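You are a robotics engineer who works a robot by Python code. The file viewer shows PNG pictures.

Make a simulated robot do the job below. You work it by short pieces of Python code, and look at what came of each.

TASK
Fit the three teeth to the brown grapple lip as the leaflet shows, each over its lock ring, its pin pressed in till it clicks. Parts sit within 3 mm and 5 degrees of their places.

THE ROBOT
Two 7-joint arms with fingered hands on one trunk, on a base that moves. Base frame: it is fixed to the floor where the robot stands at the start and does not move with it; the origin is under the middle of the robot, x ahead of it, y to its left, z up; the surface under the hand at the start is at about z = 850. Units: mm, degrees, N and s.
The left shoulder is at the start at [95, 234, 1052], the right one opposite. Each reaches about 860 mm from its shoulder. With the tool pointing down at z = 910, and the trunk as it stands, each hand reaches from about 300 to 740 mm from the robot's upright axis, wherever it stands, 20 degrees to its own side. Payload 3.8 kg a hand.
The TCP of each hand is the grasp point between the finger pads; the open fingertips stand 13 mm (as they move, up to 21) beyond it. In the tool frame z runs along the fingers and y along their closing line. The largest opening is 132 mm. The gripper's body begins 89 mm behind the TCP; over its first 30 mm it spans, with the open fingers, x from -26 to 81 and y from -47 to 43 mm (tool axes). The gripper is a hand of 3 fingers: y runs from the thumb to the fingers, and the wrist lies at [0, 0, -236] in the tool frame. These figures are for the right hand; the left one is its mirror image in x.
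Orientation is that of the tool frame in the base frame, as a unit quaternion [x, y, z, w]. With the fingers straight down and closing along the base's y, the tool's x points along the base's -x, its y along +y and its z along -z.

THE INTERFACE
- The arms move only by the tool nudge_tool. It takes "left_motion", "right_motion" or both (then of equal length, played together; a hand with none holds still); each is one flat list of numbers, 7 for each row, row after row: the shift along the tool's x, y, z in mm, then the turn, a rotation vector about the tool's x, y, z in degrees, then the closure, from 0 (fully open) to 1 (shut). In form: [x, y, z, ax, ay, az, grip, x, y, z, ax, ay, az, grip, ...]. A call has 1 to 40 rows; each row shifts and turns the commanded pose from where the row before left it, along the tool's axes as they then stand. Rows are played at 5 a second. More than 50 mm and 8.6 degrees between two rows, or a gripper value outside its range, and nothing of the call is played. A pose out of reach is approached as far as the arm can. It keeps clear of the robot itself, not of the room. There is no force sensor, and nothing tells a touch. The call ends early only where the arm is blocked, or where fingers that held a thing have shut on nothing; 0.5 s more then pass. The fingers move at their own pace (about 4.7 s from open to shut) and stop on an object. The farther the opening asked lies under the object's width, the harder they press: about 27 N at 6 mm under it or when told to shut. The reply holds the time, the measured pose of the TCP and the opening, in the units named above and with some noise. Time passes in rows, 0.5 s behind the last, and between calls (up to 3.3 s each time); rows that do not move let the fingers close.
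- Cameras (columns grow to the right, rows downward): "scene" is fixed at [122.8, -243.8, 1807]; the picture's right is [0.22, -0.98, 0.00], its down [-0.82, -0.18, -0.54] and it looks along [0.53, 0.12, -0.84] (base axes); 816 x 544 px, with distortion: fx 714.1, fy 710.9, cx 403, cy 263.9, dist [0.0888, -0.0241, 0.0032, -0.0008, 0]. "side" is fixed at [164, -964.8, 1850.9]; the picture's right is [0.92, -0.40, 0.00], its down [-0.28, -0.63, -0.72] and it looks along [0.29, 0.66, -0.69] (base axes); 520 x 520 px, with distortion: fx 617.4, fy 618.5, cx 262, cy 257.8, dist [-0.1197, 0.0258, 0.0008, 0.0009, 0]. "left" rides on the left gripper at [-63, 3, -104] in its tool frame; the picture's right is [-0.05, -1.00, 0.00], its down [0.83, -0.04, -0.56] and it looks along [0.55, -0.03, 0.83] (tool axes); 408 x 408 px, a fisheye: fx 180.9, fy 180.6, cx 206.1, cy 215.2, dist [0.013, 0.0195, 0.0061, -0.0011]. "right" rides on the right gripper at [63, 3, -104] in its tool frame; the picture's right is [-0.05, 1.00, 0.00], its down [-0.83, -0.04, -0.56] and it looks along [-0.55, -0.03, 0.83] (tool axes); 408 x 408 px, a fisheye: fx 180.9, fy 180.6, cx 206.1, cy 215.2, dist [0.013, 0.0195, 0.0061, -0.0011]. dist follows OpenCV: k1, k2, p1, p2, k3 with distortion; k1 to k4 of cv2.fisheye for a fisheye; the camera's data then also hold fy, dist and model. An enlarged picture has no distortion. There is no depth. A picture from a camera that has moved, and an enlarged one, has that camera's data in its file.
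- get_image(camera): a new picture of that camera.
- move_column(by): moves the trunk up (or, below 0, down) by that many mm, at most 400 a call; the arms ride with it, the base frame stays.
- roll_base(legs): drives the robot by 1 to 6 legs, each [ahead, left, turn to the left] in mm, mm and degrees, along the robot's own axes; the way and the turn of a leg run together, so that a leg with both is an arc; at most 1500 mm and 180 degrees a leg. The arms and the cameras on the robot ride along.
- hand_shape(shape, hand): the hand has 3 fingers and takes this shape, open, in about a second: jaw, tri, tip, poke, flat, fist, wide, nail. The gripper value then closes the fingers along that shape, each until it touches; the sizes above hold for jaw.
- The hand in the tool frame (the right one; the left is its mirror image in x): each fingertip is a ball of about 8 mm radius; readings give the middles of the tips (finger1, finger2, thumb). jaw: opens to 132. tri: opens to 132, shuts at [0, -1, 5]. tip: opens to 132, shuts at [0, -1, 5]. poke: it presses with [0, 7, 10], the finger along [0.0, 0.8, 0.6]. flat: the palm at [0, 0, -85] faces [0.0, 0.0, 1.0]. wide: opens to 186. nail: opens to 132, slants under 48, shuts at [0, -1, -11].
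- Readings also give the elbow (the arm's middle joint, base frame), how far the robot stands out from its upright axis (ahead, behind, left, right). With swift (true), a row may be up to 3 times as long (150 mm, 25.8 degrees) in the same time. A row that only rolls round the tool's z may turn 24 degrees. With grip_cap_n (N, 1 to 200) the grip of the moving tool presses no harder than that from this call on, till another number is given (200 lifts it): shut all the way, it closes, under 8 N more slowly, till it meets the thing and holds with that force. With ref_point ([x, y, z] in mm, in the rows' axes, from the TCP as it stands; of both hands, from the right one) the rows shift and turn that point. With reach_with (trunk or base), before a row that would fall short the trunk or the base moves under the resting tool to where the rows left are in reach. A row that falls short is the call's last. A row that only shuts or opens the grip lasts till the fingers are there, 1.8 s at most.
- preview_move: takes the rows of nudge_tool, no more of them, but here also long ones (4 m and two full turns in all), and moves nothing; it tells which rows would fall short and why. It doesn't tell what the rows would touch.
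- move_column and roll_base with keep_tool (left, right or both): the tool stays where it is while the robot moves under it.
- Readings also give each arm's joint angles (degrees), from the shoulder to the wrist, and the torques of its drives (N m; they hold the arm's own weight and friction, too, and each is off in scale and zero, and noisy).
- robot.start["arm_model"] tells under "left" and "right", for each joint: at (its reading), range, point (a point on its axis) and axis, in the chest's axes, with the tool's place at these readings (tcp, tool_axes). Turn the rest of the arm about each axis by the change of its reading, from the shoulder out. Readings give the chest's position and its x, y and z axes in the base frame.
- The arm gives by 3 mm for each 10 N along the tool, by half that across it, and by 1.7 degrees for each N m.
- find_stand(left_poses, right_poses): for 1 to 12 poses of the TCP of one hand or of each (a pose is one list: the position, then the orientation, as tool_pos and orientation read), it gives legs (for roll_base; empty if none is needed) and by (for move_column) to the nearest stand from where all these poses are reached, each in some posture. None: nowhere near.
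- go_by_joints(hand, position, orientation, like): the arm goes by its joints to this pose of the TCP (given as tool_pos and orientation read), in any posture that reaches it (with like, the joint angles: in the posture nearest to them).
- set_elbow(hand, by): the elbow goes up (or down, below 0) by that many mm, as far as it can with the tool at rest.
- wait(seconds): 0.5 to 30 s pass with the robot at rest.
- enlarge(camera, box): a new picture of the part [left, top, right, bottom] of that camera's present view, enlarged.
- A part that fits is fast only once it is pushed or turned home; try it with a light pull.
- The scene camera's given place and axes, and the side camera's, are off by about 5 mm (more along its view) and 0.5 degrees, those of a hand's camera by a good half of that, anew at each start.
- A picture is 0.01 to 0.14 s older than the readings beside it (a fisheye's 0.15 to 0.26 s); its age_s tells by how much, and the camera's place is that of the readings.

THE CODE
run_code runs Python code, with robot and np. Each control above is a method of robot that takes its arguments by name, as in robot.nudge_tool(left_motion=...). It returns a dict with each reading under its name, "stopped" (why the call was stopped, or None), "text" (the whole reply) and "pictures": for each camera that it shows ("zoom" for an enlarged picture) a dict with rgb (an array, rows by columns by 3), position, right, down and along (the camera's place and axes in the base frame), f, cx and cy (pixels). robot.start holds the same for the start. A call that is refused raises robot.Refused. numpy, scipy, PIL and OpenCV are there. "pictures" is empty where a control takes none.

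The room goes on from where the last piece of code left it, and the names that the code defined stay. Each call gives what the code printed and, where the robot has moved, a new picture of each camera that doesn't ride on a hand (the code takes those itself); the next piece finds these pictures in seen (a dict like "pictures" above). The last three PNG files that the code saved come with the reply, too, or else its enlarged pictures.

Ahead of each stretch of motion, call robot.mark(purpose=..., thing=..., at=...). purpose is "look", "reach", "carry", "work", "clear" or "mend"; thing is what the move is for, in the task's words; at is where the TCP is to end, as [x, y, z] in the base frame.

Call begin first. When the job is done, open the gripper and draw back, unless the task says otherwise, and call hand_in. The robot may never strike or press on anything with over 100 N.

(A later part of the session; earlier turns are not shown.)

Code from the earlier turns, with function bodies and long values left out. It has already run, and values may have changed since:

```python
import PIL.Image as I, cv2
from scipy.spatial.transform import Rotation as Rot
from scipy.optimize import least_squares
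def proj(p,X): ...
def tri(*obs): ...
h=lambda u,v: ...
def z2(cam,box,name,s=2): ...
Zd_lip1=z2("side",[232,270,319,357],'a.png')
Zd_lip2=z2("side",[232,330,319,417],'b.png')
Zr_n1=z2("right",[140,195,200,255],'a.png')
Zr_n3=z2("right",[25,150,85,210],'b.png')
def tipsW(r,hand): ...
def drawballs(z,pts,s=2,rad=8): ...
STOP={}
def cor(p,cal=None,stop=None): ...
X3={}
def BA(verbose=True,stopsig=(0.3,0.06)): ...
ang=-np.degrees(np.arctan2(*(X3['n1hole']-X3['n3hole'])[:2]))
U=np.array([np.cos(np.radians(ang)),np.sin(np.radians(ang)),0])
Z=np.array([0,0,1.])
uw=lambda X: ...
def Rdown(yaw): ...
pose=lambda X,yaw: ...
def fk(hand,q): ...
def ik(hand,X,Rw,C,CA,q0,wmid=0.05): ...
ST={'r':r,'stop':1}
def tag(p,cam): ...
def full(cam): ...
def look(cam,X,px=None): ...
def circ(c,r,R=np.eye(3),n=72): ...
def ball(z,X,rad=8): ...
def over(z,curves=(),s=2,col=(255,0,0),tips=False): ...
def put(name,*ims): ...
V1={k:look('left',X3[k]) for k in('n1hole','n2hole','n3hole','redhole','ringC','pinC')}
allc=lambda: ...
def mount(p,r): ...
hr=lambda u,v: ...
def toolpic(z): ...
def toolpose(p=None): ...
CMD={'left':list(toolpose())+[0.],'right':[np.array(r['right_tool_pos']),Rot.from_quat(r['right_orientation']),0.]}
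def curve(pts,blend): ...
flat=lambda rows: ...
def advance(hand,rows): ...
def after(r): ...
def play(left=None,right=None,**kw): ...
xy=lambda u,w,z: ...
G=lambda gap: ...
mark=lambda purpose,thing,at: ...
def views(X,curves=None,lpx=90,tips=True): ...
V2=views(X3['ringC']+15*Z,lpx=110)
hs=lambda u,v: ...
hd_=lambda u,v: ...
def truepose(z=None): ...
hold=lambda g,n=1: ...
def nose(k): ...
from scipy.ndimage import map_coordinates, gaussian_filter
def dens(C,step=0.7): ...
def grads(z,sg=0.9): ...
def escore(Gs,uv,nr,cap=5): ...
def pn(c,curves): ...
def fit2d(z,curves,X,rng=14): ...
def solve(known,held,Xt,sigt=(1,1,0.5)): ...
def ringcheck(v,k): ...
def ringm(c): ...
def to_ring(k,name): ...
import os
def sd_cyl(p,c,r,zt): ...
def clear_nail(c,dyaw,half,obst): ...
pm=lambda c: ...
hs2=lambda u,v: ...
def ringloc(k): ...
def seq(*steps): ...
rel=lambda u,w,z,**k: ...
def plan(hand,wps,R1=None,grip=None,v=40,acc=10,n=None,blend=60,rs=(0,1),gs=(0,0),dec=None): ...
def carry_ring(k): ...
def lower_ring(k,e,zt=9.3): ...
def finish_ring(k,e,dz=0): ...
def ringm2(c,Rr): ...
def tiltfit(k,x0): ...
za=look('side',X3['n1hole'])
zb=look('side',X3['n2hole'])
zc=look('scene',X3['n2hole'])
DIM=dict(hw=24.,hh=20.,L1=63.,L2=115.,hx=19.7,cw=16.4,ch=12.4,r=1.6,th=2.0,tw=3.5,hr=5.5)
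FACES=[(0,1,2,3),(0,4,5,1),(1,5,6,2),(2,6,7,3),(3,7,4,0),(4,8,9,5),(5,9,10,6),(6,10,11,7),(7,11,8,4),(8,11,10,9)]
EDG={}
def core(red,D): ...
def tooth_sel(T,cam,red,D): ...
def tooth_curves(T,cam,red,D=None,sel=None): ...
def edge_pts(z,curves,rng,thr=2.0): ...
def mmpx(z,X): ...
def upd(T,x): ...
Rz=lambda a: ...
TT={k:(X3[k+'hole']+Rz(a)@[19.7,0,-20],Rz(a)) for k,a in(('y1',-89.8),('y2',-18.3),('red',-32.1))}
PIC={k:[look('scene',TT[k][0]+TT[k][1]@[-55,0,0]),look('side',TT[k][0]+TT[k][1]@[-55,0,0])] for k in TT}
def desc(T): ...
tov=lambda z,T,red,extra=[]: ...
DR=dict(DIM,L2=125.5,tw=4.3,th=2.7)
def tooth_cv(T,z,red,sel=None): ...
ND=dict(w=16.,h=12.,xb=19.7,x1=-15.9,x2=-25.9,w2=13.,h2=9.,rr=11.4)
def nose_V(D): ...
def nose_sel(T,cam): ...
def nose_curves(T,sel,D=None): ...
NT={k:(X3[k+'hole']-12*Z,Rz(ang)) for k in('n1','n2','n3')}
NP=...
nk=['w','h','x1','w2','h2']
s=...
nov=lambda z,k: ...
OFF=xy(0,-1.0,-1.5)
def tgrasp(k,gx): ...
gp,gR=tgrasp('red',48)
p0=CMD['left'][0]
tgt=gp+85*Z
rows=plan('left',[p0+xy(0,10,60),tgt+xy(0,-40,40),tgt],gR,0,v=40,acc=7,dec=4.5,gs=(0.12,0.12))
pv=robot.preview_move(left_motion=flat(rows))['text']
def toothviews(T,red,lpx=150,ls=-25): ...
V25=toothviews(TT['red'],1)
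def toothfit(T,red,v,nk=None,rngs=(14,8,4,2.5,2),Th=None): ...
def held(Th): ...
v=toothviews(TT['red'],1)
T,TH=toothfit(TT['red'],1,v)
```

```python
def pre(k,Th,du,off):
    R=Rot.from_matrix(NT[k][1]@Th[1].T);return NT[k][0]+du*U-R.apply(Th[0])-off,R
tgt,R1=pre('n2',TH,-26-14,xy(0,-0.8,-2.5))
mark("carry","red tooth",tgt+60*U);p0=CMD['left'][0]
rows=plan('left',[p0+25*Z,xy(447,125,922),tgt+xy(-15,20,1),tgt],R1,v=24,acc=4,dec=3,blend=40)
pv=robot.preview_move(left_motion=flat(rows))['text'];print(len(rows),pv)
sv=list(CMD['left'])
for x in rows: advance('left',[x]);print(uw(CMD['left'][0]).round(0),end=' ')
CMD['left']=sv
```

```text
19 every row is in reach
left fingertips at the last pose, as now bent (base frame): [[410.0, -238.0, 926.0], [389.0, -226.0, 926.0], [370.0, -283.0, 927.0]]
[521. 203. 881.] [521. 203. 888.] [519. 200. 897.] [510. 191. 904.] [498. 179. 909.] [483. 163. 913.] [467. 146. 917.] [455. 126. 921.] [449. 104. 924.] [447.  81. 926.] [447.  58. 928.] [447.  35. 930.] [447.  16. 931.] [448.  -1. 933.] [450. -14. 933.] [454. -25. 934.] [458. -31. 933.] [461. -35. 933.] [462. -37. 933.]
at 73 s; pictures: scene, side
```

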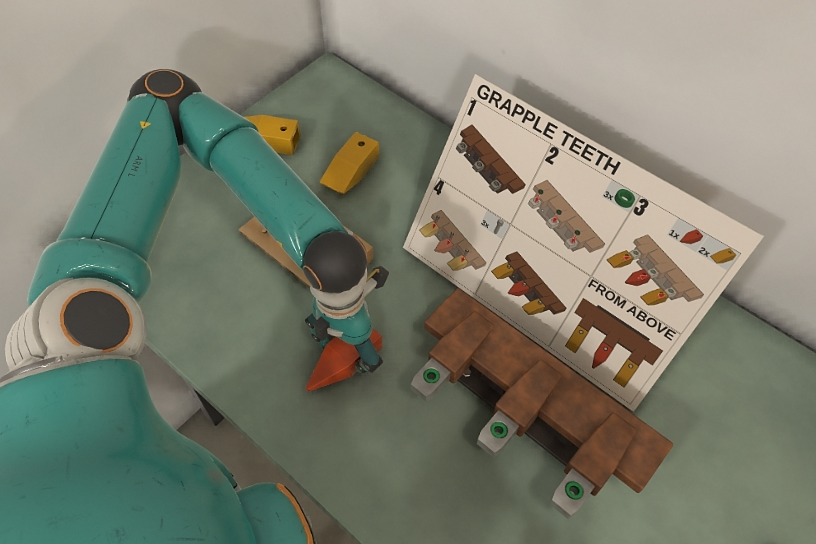

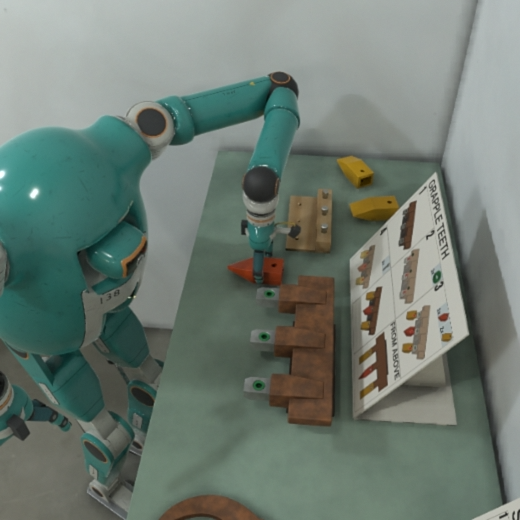

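```python
r=play(np.vstack([rows,hold(1)]))
T=held(TH);v=toothviews(T,1,170,0);T,TH=toothfit(T,1,v,'n2')
```

```text
stop 29 t 77.0 stopped None gap 41.8 tips [[-12.1, 30.2, 5.7], [12.3, 29.7, 5.3], [-1.1, -29.7, 3.9]]
 cmd uw [462.18 -36.76 933.14] read-cmd [-1.21 -1.95 -1.94] cam-cmd [ 0.57 -0.44 -3.07] rot [-0.18  0.18 -0.25]
 q [95.0, 36.0, -64.9, 113.1, -92.6, 96.9, 29.8] tau [17.43, 5.13, 8.58, 0.89, -0.07, -0.21, 0.0] elbow [ 585.  231. 1131.]
med 0.069 n [303, 179, 141, 383] stop [ 0.4   1.21 -0.69  0.08  0.1  -0.23] true-cmd [-0.17 -0.68 -1.73] bias [array([ 0. , -0.6]), array([-0.2,  0.4])]
tooth [509.95 -37.88 928.36] [-0.   -1.26 -0.45] in tool [-47.97   0.18   2.7 ] [ 0.16 -1.67  0.28]
mouth - nose [-40.14  -0.24   1.54]
at 77 s; pictures: scene, side, a.png, b.png
```

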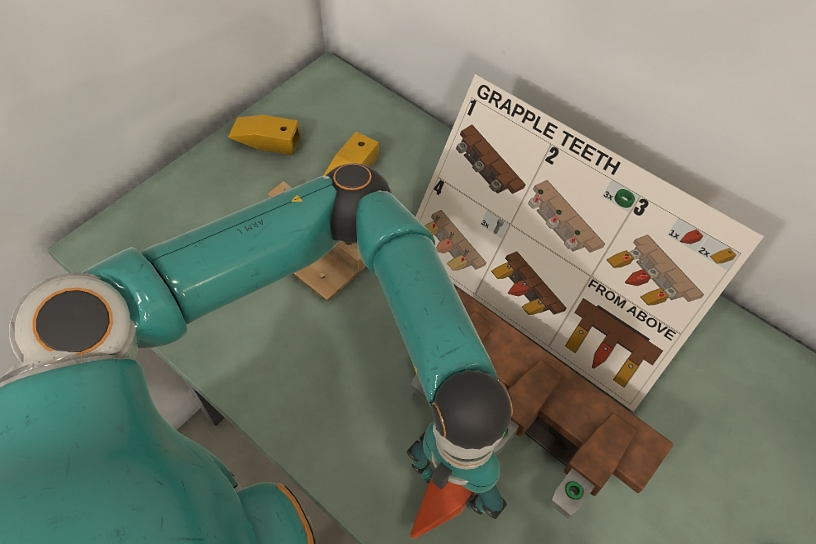

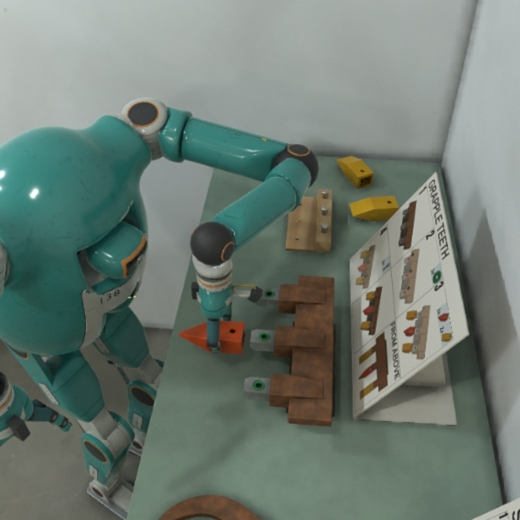

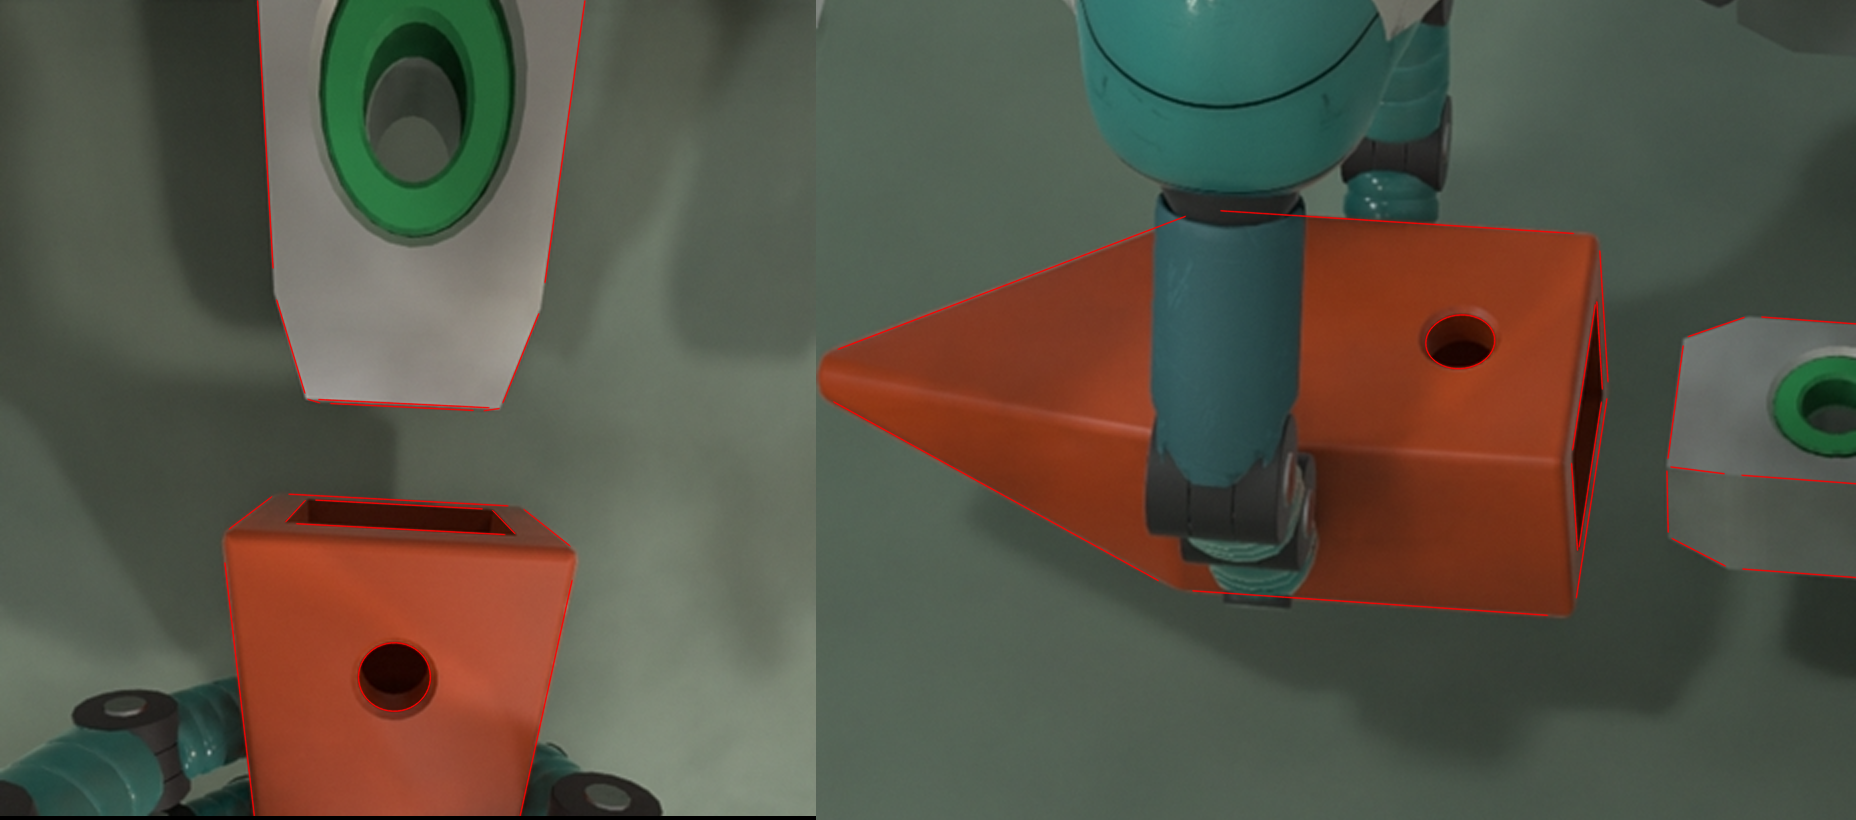

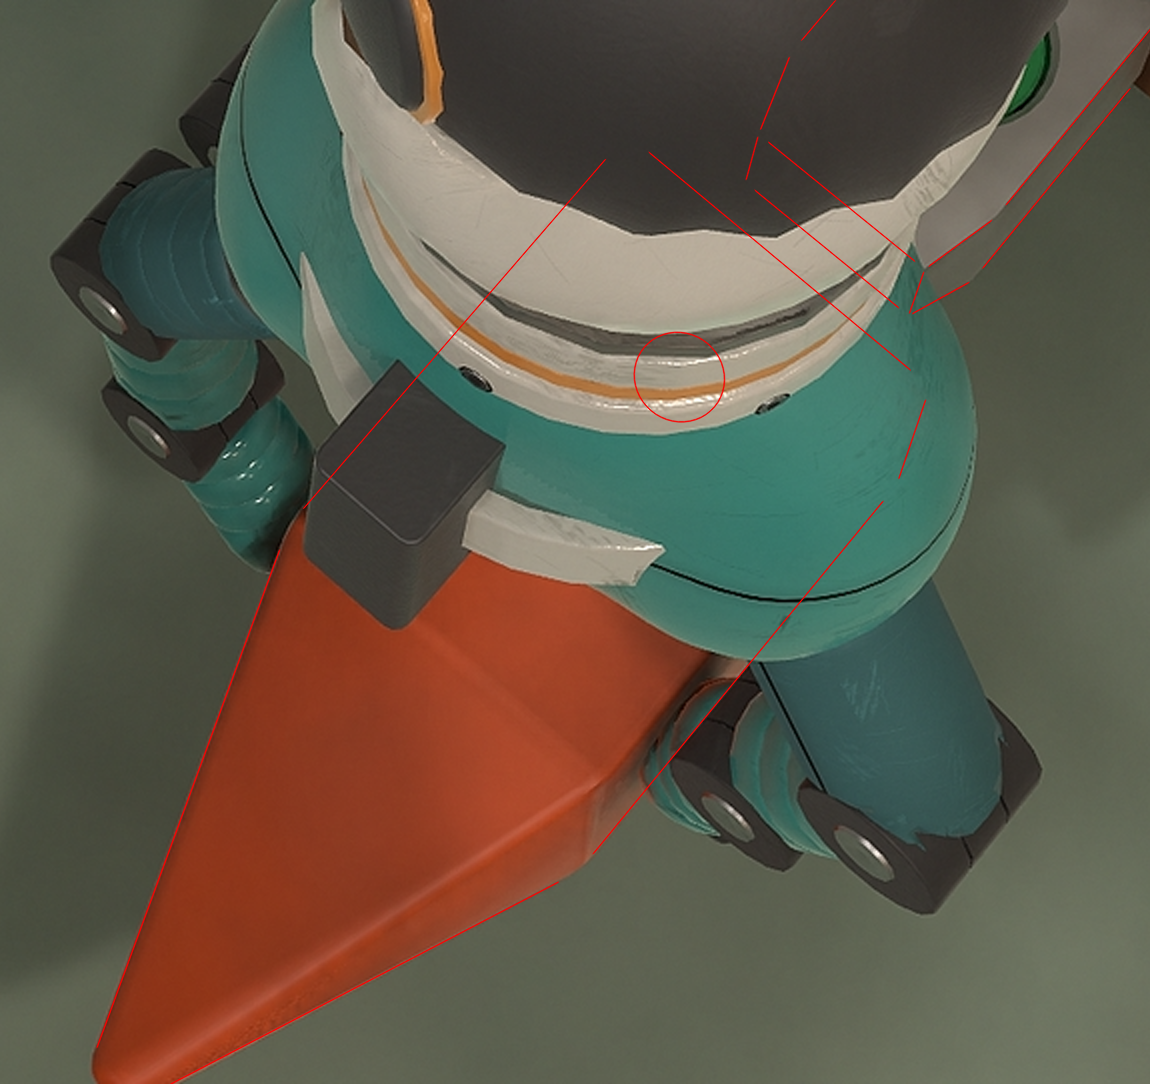

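```python
def align(T,k,du,dz=0,gain=1):
    dR=Rot.from_rotvec(gain*Rot.from_matrix(NT[k][1]@T[1].T).as_rotvec());p,_=truepose()
    goal=NT[k][0]+xy(du,0,dz);pn_=goal+dR.apply(p-T[0])
    return CMD['left'][0]+pn_-p,dR*CMD['left'][1]
tgt,R1=align(T,'n2',-20,0.1)
mark("work","red tooth",tgt+40*U)
r=play(seq(lambda:plan('left',[tgt-9*U,tgt],R1,v=5,acc=2.5,dec=2,rs=(0,0.6)),lambda:hold(1)))
T=held(TH);v=toothviews(T,1,170,0);T,TH=toothfit(T,1,v,'n2')
```

```text
stop 30 t 78.6 stopped None gap 41.8 tips [[-12.1, 30.2, 5.7], [12.3, 29.7, 5.3], [-1.1, -29.7, 3.9]]
 cmd uw [482.4  -36.9  932.75] read-cmd [ 0.23 -0.62 -2.85] cam-cmd [-0.16 -0.78 -2.97] rot [ 0.14  0.01 -0.15]
 q [94.4, 37.3, -64.5, 109.7, -92.0, 96.8, 25.6] tau [18.06, 5.02, 8.5, 0.39, 0.05, -0.16, -0.09] elbow [ 587.  238. 1130.]
med 0.116 n [262, 120, 147, 383] stop [ 4.09  5.04  2.87 -3.54  2.79  1.22] true-cmd [ 0.13  0.94 -5.81] bias [array([ 0.2, -1. ]), array([0. , 0.4])]
tooth [529.16 -36.   924.66] [2.65 0.79 0.7 ] in tool [-46.52   0.19   3.89] [-0.68  2.8   1.11]
mouth - nose [-20.94   1.63  -2.17]
at 79 s; pictures: scene, side, a.png, b.png
```

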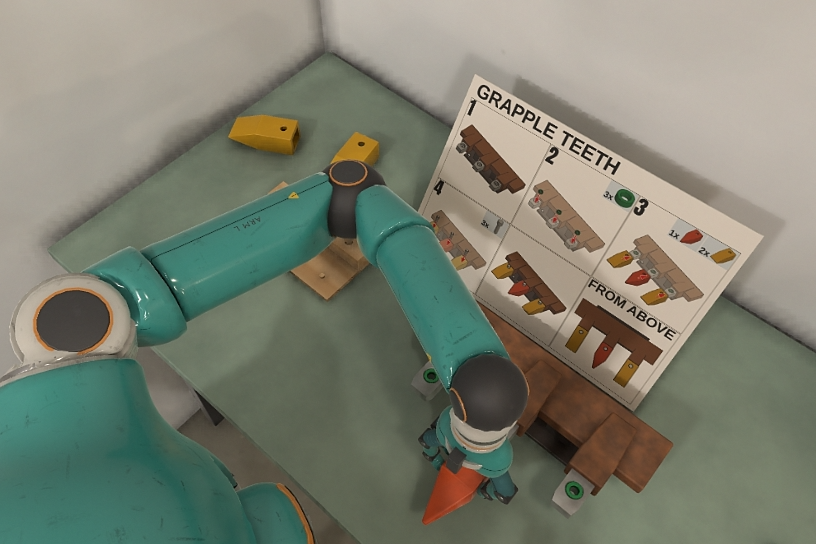

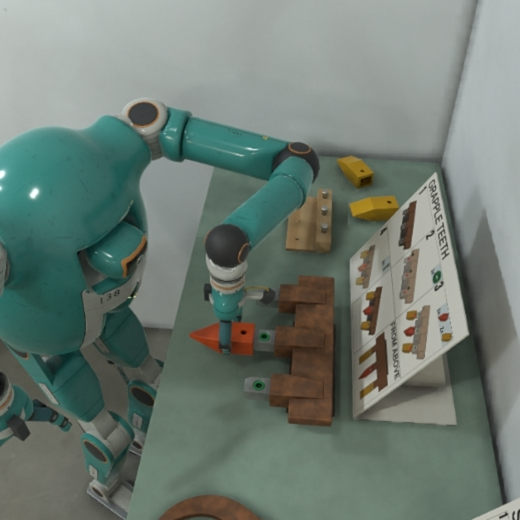

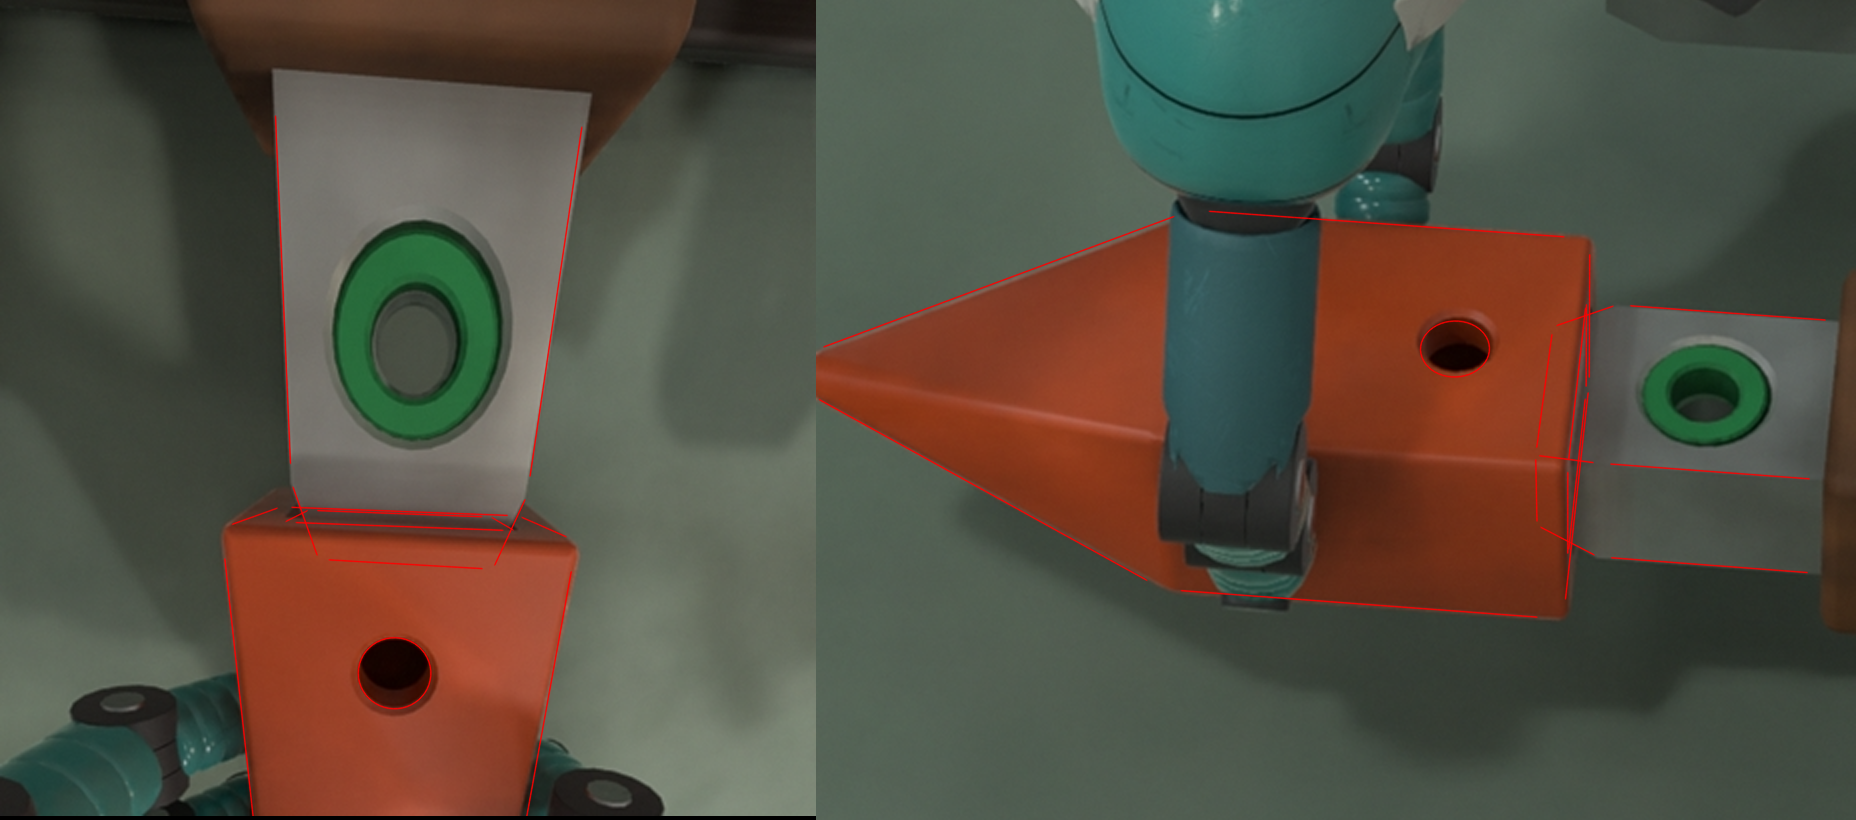

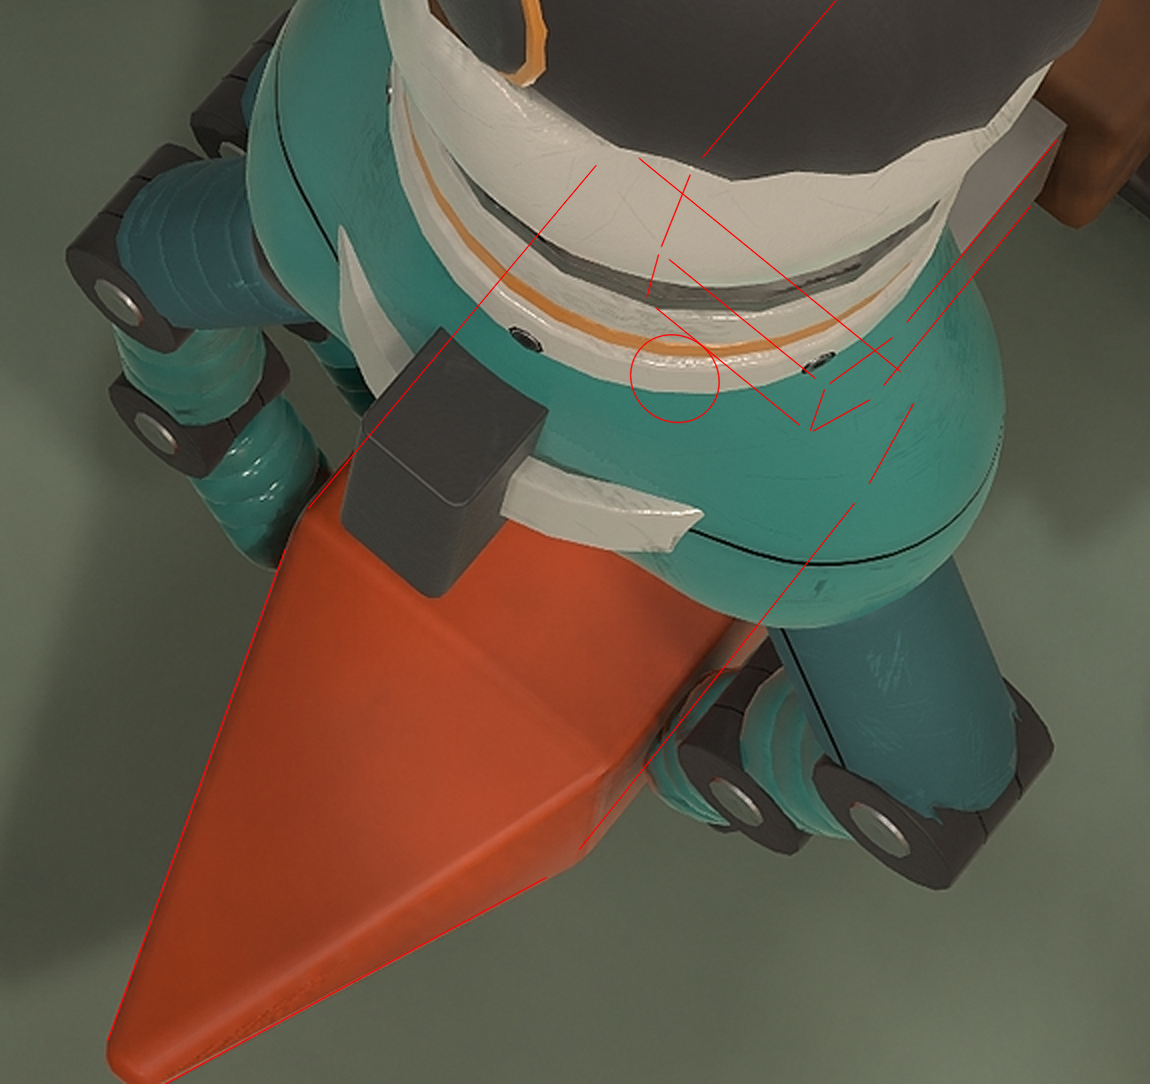

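```python
def tmask(z,red):
    c=gaussian_filter(z['rgb'].astype(float),(1,1,0))+1;R_,G_,B_=c[...,0],c[...,1],c[...,2]
    m=((R_>1.75*G_)&(R_>2.2*B_)) if red else ((G_>1.9*B_)&(R_>2.3*B_))
    return cv2.dilate(m.astype(np.uint8),np.ones((9,9),np.uint8))
def toothfit(T,red,v,nk=None,rngs=(10,6,4,2.5,2,2),Th0=None,sig=(1,1)):
    key=('left',ST['stop']);st=np.zeros(6);STOP[key]=st.copy();zs=[v[n] for n in v];MK={id(z):tmask(z,red) for z in zs}
    def ncur(z):
        c=cor(z);N=NT[nk][0];cs=nose_curves(NT[nk],nose_sel(NT[nk],c['position']))+[circ(N+11*Z,10.5,n=48)]
        if (c['position']-N)@U<19: cs.append(np.linspace(N+xy(19.9,15,12),N+xy(19.9,-15,12),25))
        return cs
    for rng in rngs:
        data=[]
        for z in zs:
            c=cor(z);sel=tooth_sel(T,c['position'],red,DR if red else DIM);cs=tooth_cv(T,z,red,sel);q,nr,ok=edge_pts(z,cs,rng)
            ok&=map_coordinates(MK[id(z)],[q[:,1],q[:,0]],order=0)>0
            if nk and (T[0]-NT[nk][0])@U>-30:
                Xl=(np.vstack(cs)-T[0])@T[1];ok&=~((Xl[:,0]>-2)&(Xl[:,2]<12))
            data.append((z,sel,None,mmpx(z,T[0]),q,nr,ok))
            if nk and z['cam']=='left':
                cs=ncur(z);q,nr,ok=edge_pts(z,cs,rng,1.0);Xn=np.vstack(cs);ok&=((Xn-T[0])@T[1][:,0])>2
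                data.append((z,None,Xn,mmpx(z,NT[nk][0]),q,nr,ok))
        def dres(x):
            STOP[key]=st+x[6:];T2=upd(T,x)
            return np.concatenate([(((proj(cor(z),Xn if sel is None else np.vstack(tooth_cv(T2,z,red,sel)))-q)*nr).sum(1)*sc)[ok] for z,sel,Xn,sc,q,nr,ok in data])
        fs=max(0.15,rng*0.07)
        def f(x):
            d=dres(x);o=[np.sign(d)*fs*np.sqrt(np.log1p((d/fs)**2))/0.4,(st+x[6:]-[0,0,0,.15,0,0])/np.repeat([0.9,0.12],3),x[:6]*0.02]
            if Th0 is not None:
                T2=upd(T,x);Tp=held(Th0);o+=[(T2[0]-Tp[0])/sig[0],np.degrees(Rot.from_matrix(T2[1]@Tp[1].T).as_rotvec())/sig[1]]
            return np.concatenate(o)
        s=least_squares(f,np.zeros(12),max_nfev=12,diff_step=None);med=np.median(np.abs(dres(s.x)));T=upd(T,s.x);st=st+s.x[6:];STOP[key]=st.copy()
    p,R=truepose();Th=(R.inv().apply(T[0]-p),R.as_matrix().T@T[1])
    print('med',med.round(3),'n',[int(d[-1].sum()) for d in data],'stop',st,'true-cmd',uw(p-CMD['left'][0]))
    print('tooth',*desc(T),'in tool',Th[0],Rot.from_matrix(Rdown(0).as_matrix()@Th[1]).as_euler('xyz',degrees=True))
    if nk: print('mouth - nose',uw(T[0]-NT[nk][0]))
    o=lambda n:over(v[n],tooth_cv(T,v[n],red)+(ncur(v[n]) if nk else []))
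    put('a.png',o('l'),o('d')[100:920]);put('b.png',o('s')[:,250:1400])
    return T,Th
TH=(np.array([-47.97,0.18,2.7]),Rdown(0).as_matrix().T@Rot.from_euler('xyz',[0.16,-1.67,0.28],degrees=True).as_matrix())
STOP[('left',ST['stop'])]=np.zeros(6)
T,TH=toothfit(held(TH),1,v,'n2',Th0=TH)
```

```text
med 0.068 n [153, 148, 116, 258] stop [-0.5  -0.03 -0.33  0.16  0.02  0.02] true-cmd [-0.24 -0.25 -2.55]
tooth [530.12 -36.99 926.23] [ 0.53 -0.43  0.1 ] in tool [-48.05   0.07   2.66] [ 0.3  -2.    0.03]
mouth - nose [-19.98   0.65  -0.59]
at 79 s; pictures: a.png, b.png
```

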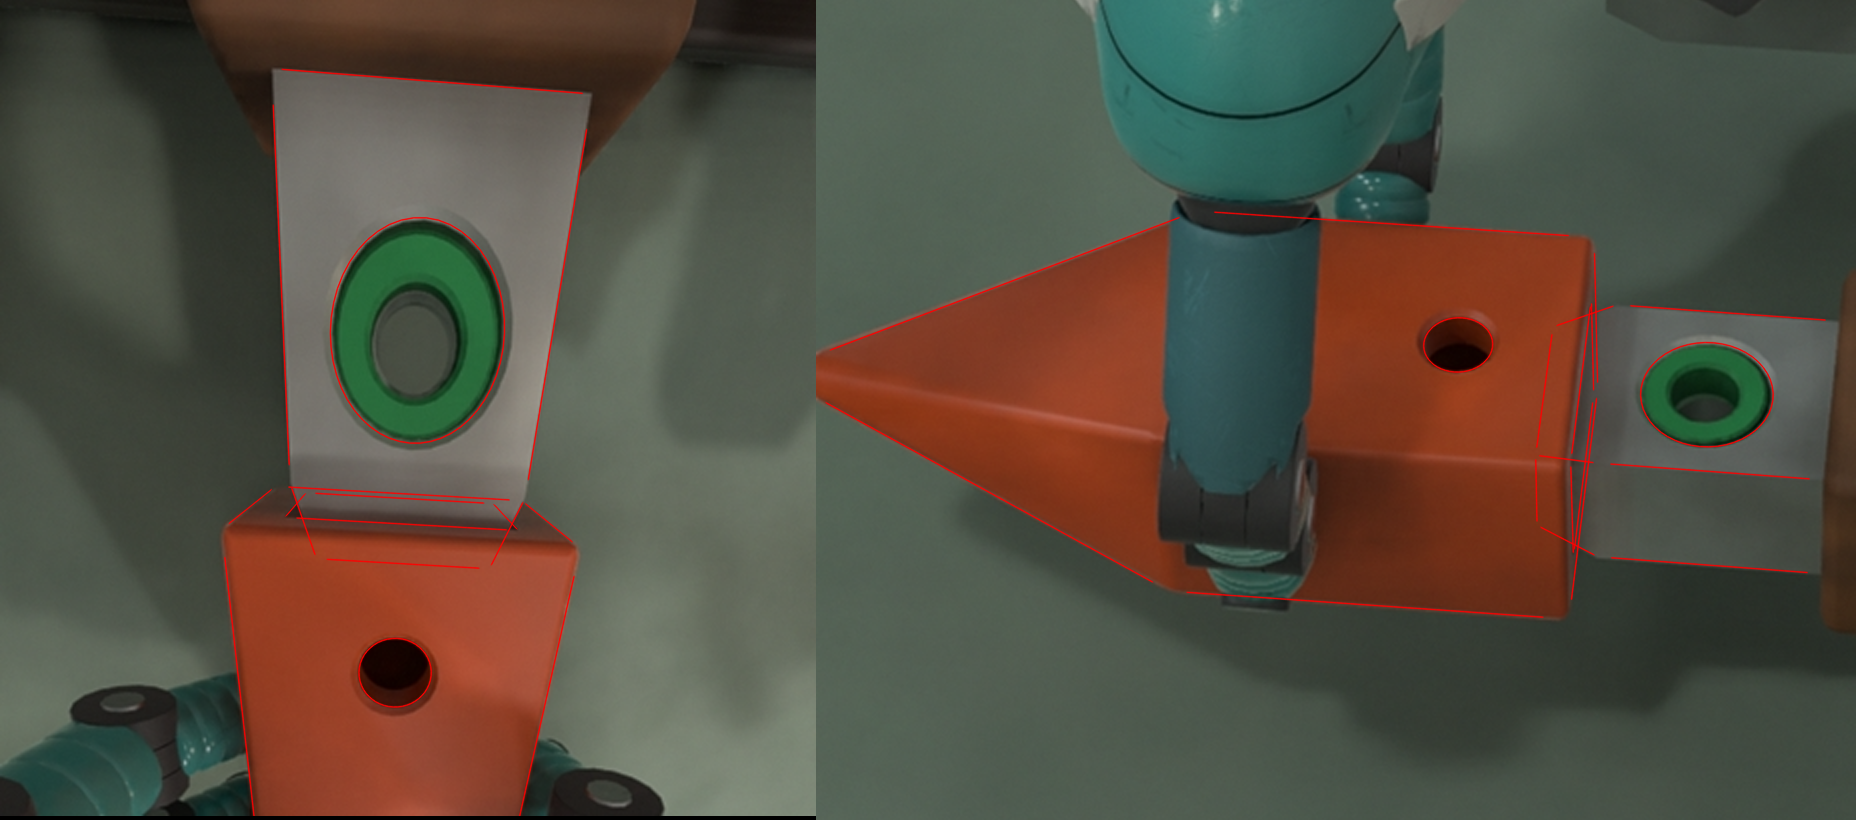

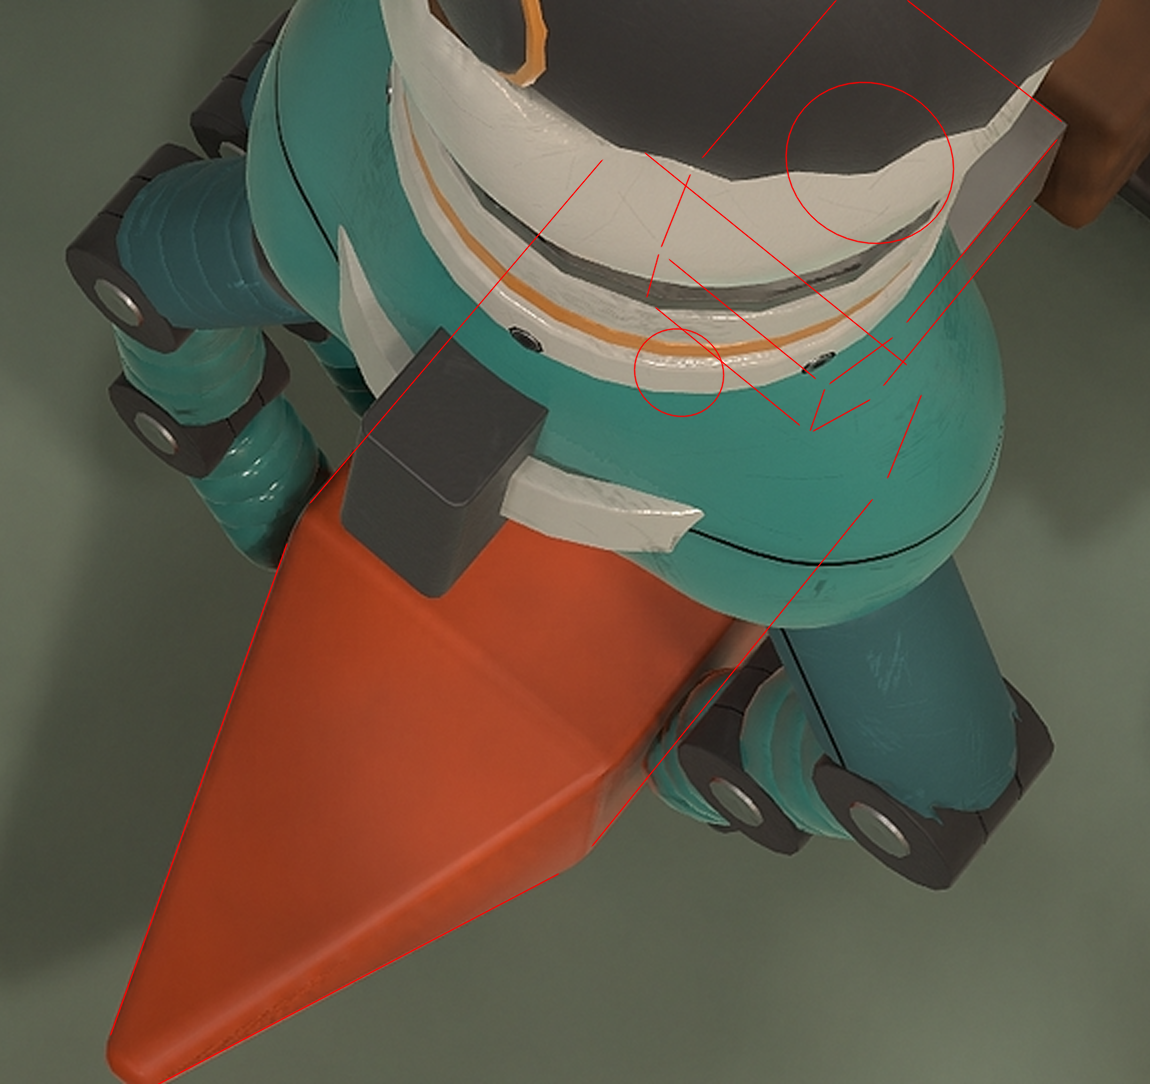

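```python
tgt,R1=align(T,'n2',20.6,0.1,0.7)
r=play(seq(lambda:plan('left',[tgt-36*U,tgt],R1,v=6,acc=2,dec=1.5,rs=(0,0.15),blend=3),lambda:hold(1)))
T=held(TH);v=toothviews(T,1,170,-15);T,TH=toothfit(T,1,v,None,Th0=TH);print('mouth - nose',uw(T[0]-NT['n2'][0]))
put('c.png',over(look('left',NT['n2'][0]+20*Z)))
```

```text
stop 31 t 80.9 stopped None gap 41.8 tips [[-12.1, 30.2, 5.7], [12.3, 29.7, 5.3], [-1.1, -29.7, 3.9]]
 cmd uw [523.   -37.46 933.7 ] read-cmd [-2.28 -1.86 -2.7 ] cam-cmd [-0.84 -0.81 -3.1 ] rot [ 0.23 -0.03 -0.16]
 q [94.0, 39.5, -63.9, 104.0, -92.0, 96.3, 17.7] tau [19.48, 5.7, 8.75, 0.62, -0.2, -0.06, 0.01] elbow [ 591.  252. 1134.]
med 0.062 n [210, 123, 283] stop [-0.66 -0.29 -0.34  0.15  0.05 -0.02] true-cmd [-0.7  -0.03 -2.82]
tooth [569.86 -37.51 926.52] [0.11 0.   0.05] in tool [-47.68   0.03   2.84] [ 0.17 -1.83  0.12]
mouth - nose [19.76  0.12 -0.3 ]
at 81 s; pictures: scene, side, a.png, b.png, c.png
```

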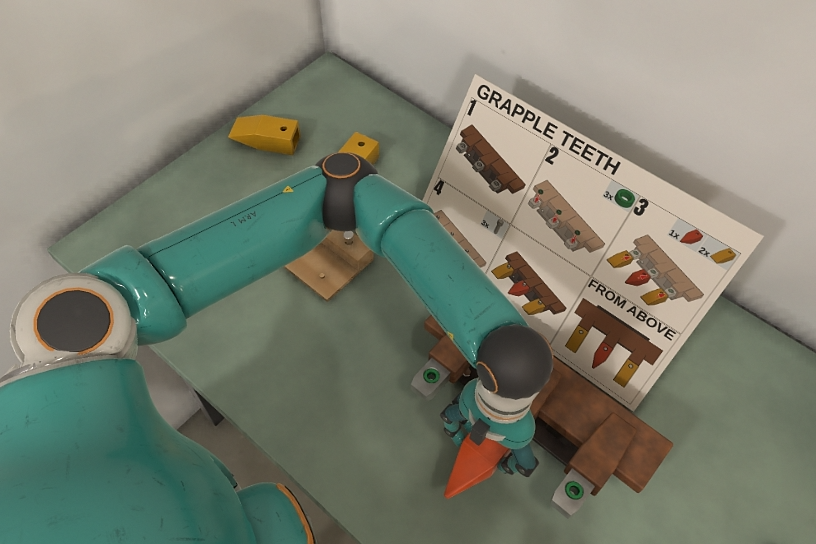

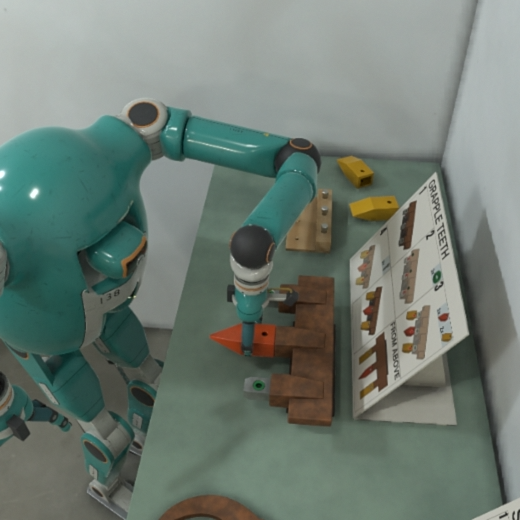

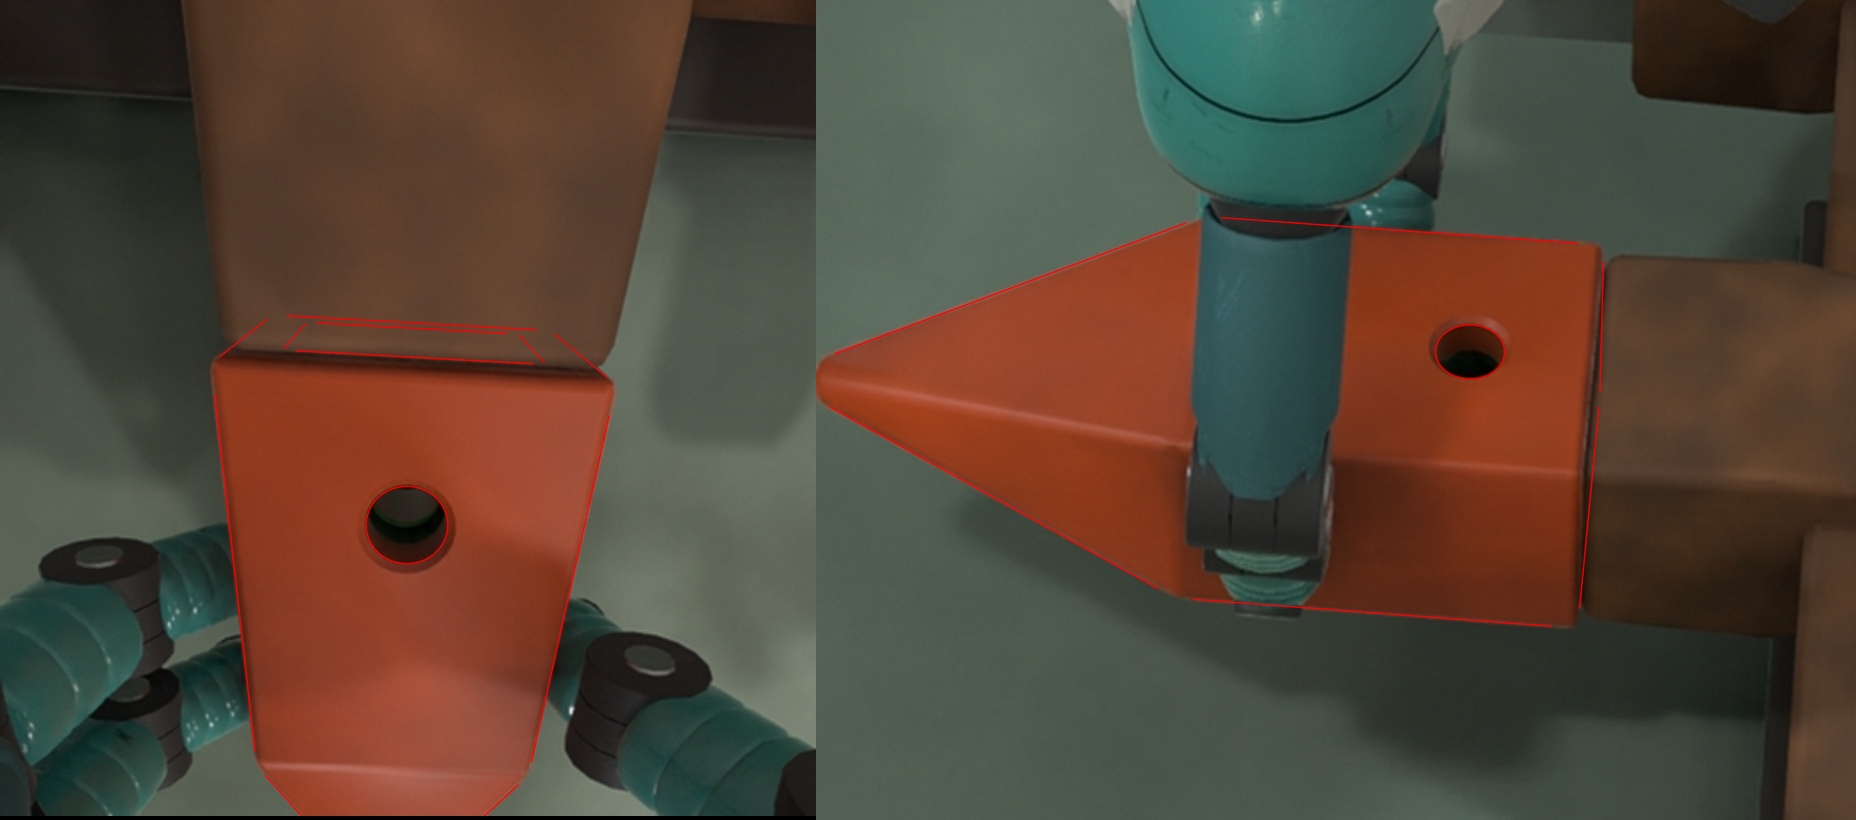

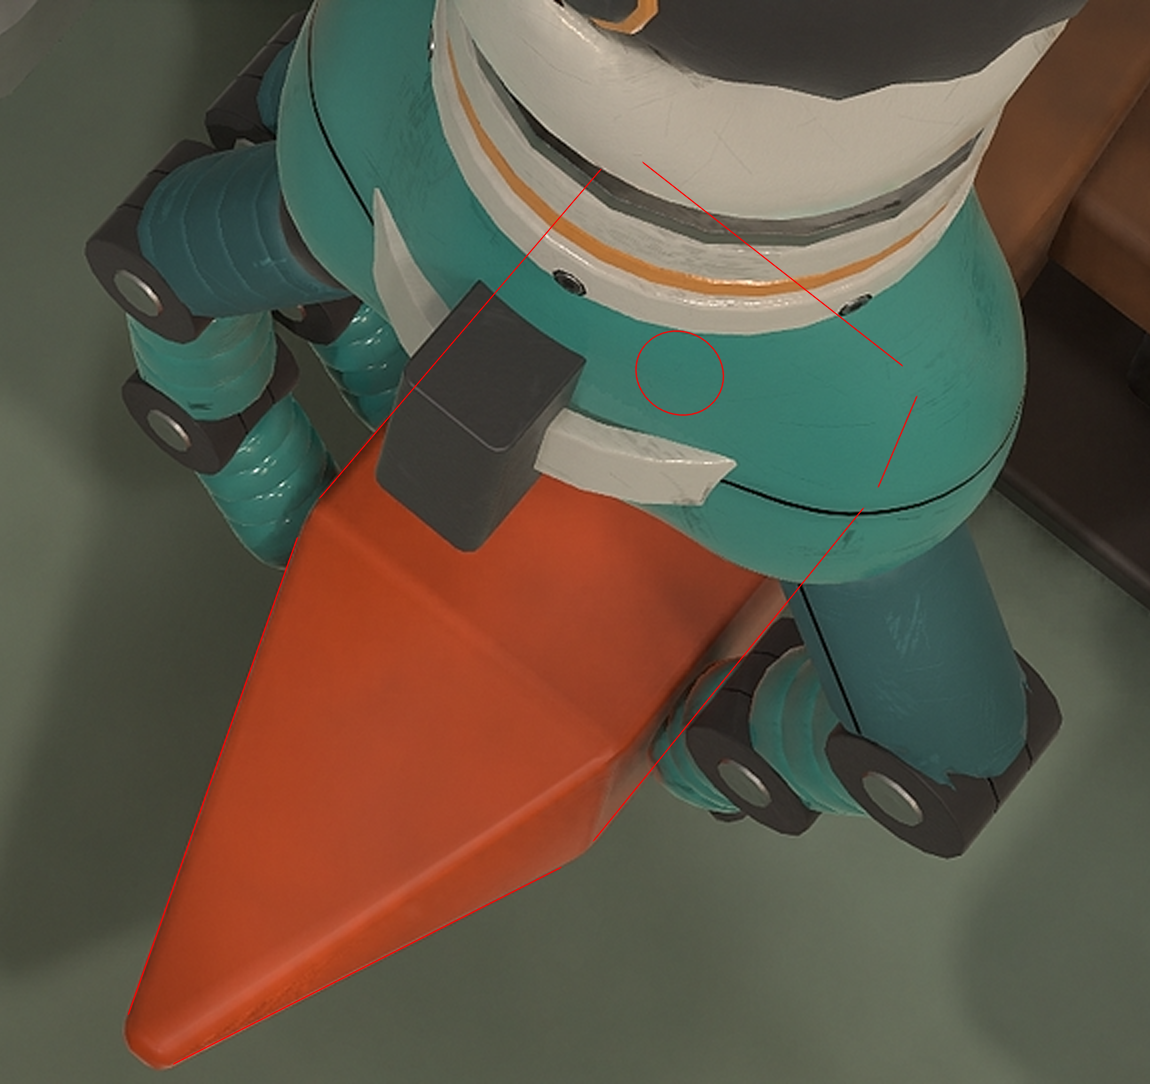

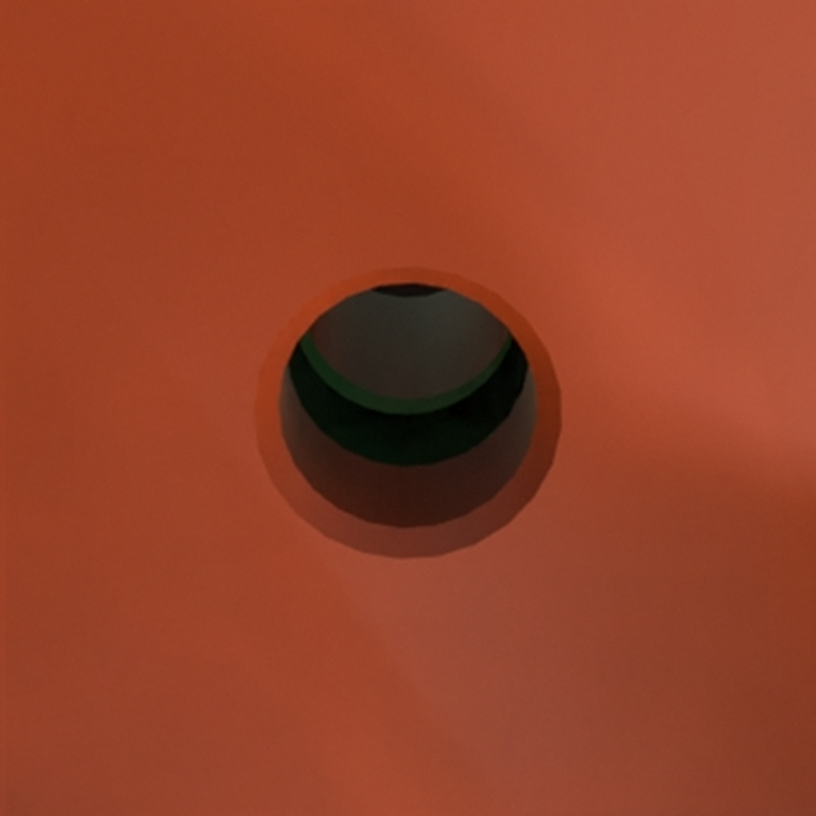

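```python
mark("clear","red tooth",CMD['left'][0]+60*Z)
r=play(hold(G(68)))
v=toothviews(T,1,170,-15);T,_=toothfit(T,1,v,None);print('mouth - nose',uw(T[0]-NT['n2'][0]));os.remove('b.png');FIT={'n2':T}
```

```text
stop 32 t 82.1 stopped None gap 67.5 tips [[-11.6, 42.1, 5.8], [12.3, 40.6, 5.9], [0.2, -42.9, 3.7]]
 cmd uw [523.   -37.46 933.7 ] read-cmd [-0.88 -1.08 -2.  ] cam-cmd [-1.3   0.22 -3.19] rot [ 0.27 -0.02 -0.11]
 q [94.0, 39.5, -63.9, 103.8, -92.0, 96.3, 17.5] tau [15.31, 4.27, 5.55, 0.77, -0.04, -0.12, -0.03] elbow [ 591.  252. 1134.]
med 0.065 n [205, 124, 274] stop [ 0.21 -1.16 -1.42  0.11  0.01 -0.  ] true-cmd [ 0.28  0.1  -2.58]
tooth [569.86 -37.63 926.14] [ 0.3  -0.14  0.06] in tool [-46.72  -0.29   3.5 ] [ 0.34 -1.94  0.03]
mouth - nose [19.77  0.01 -0.68]
at 82 s; pictures: scene, side, a.png
```

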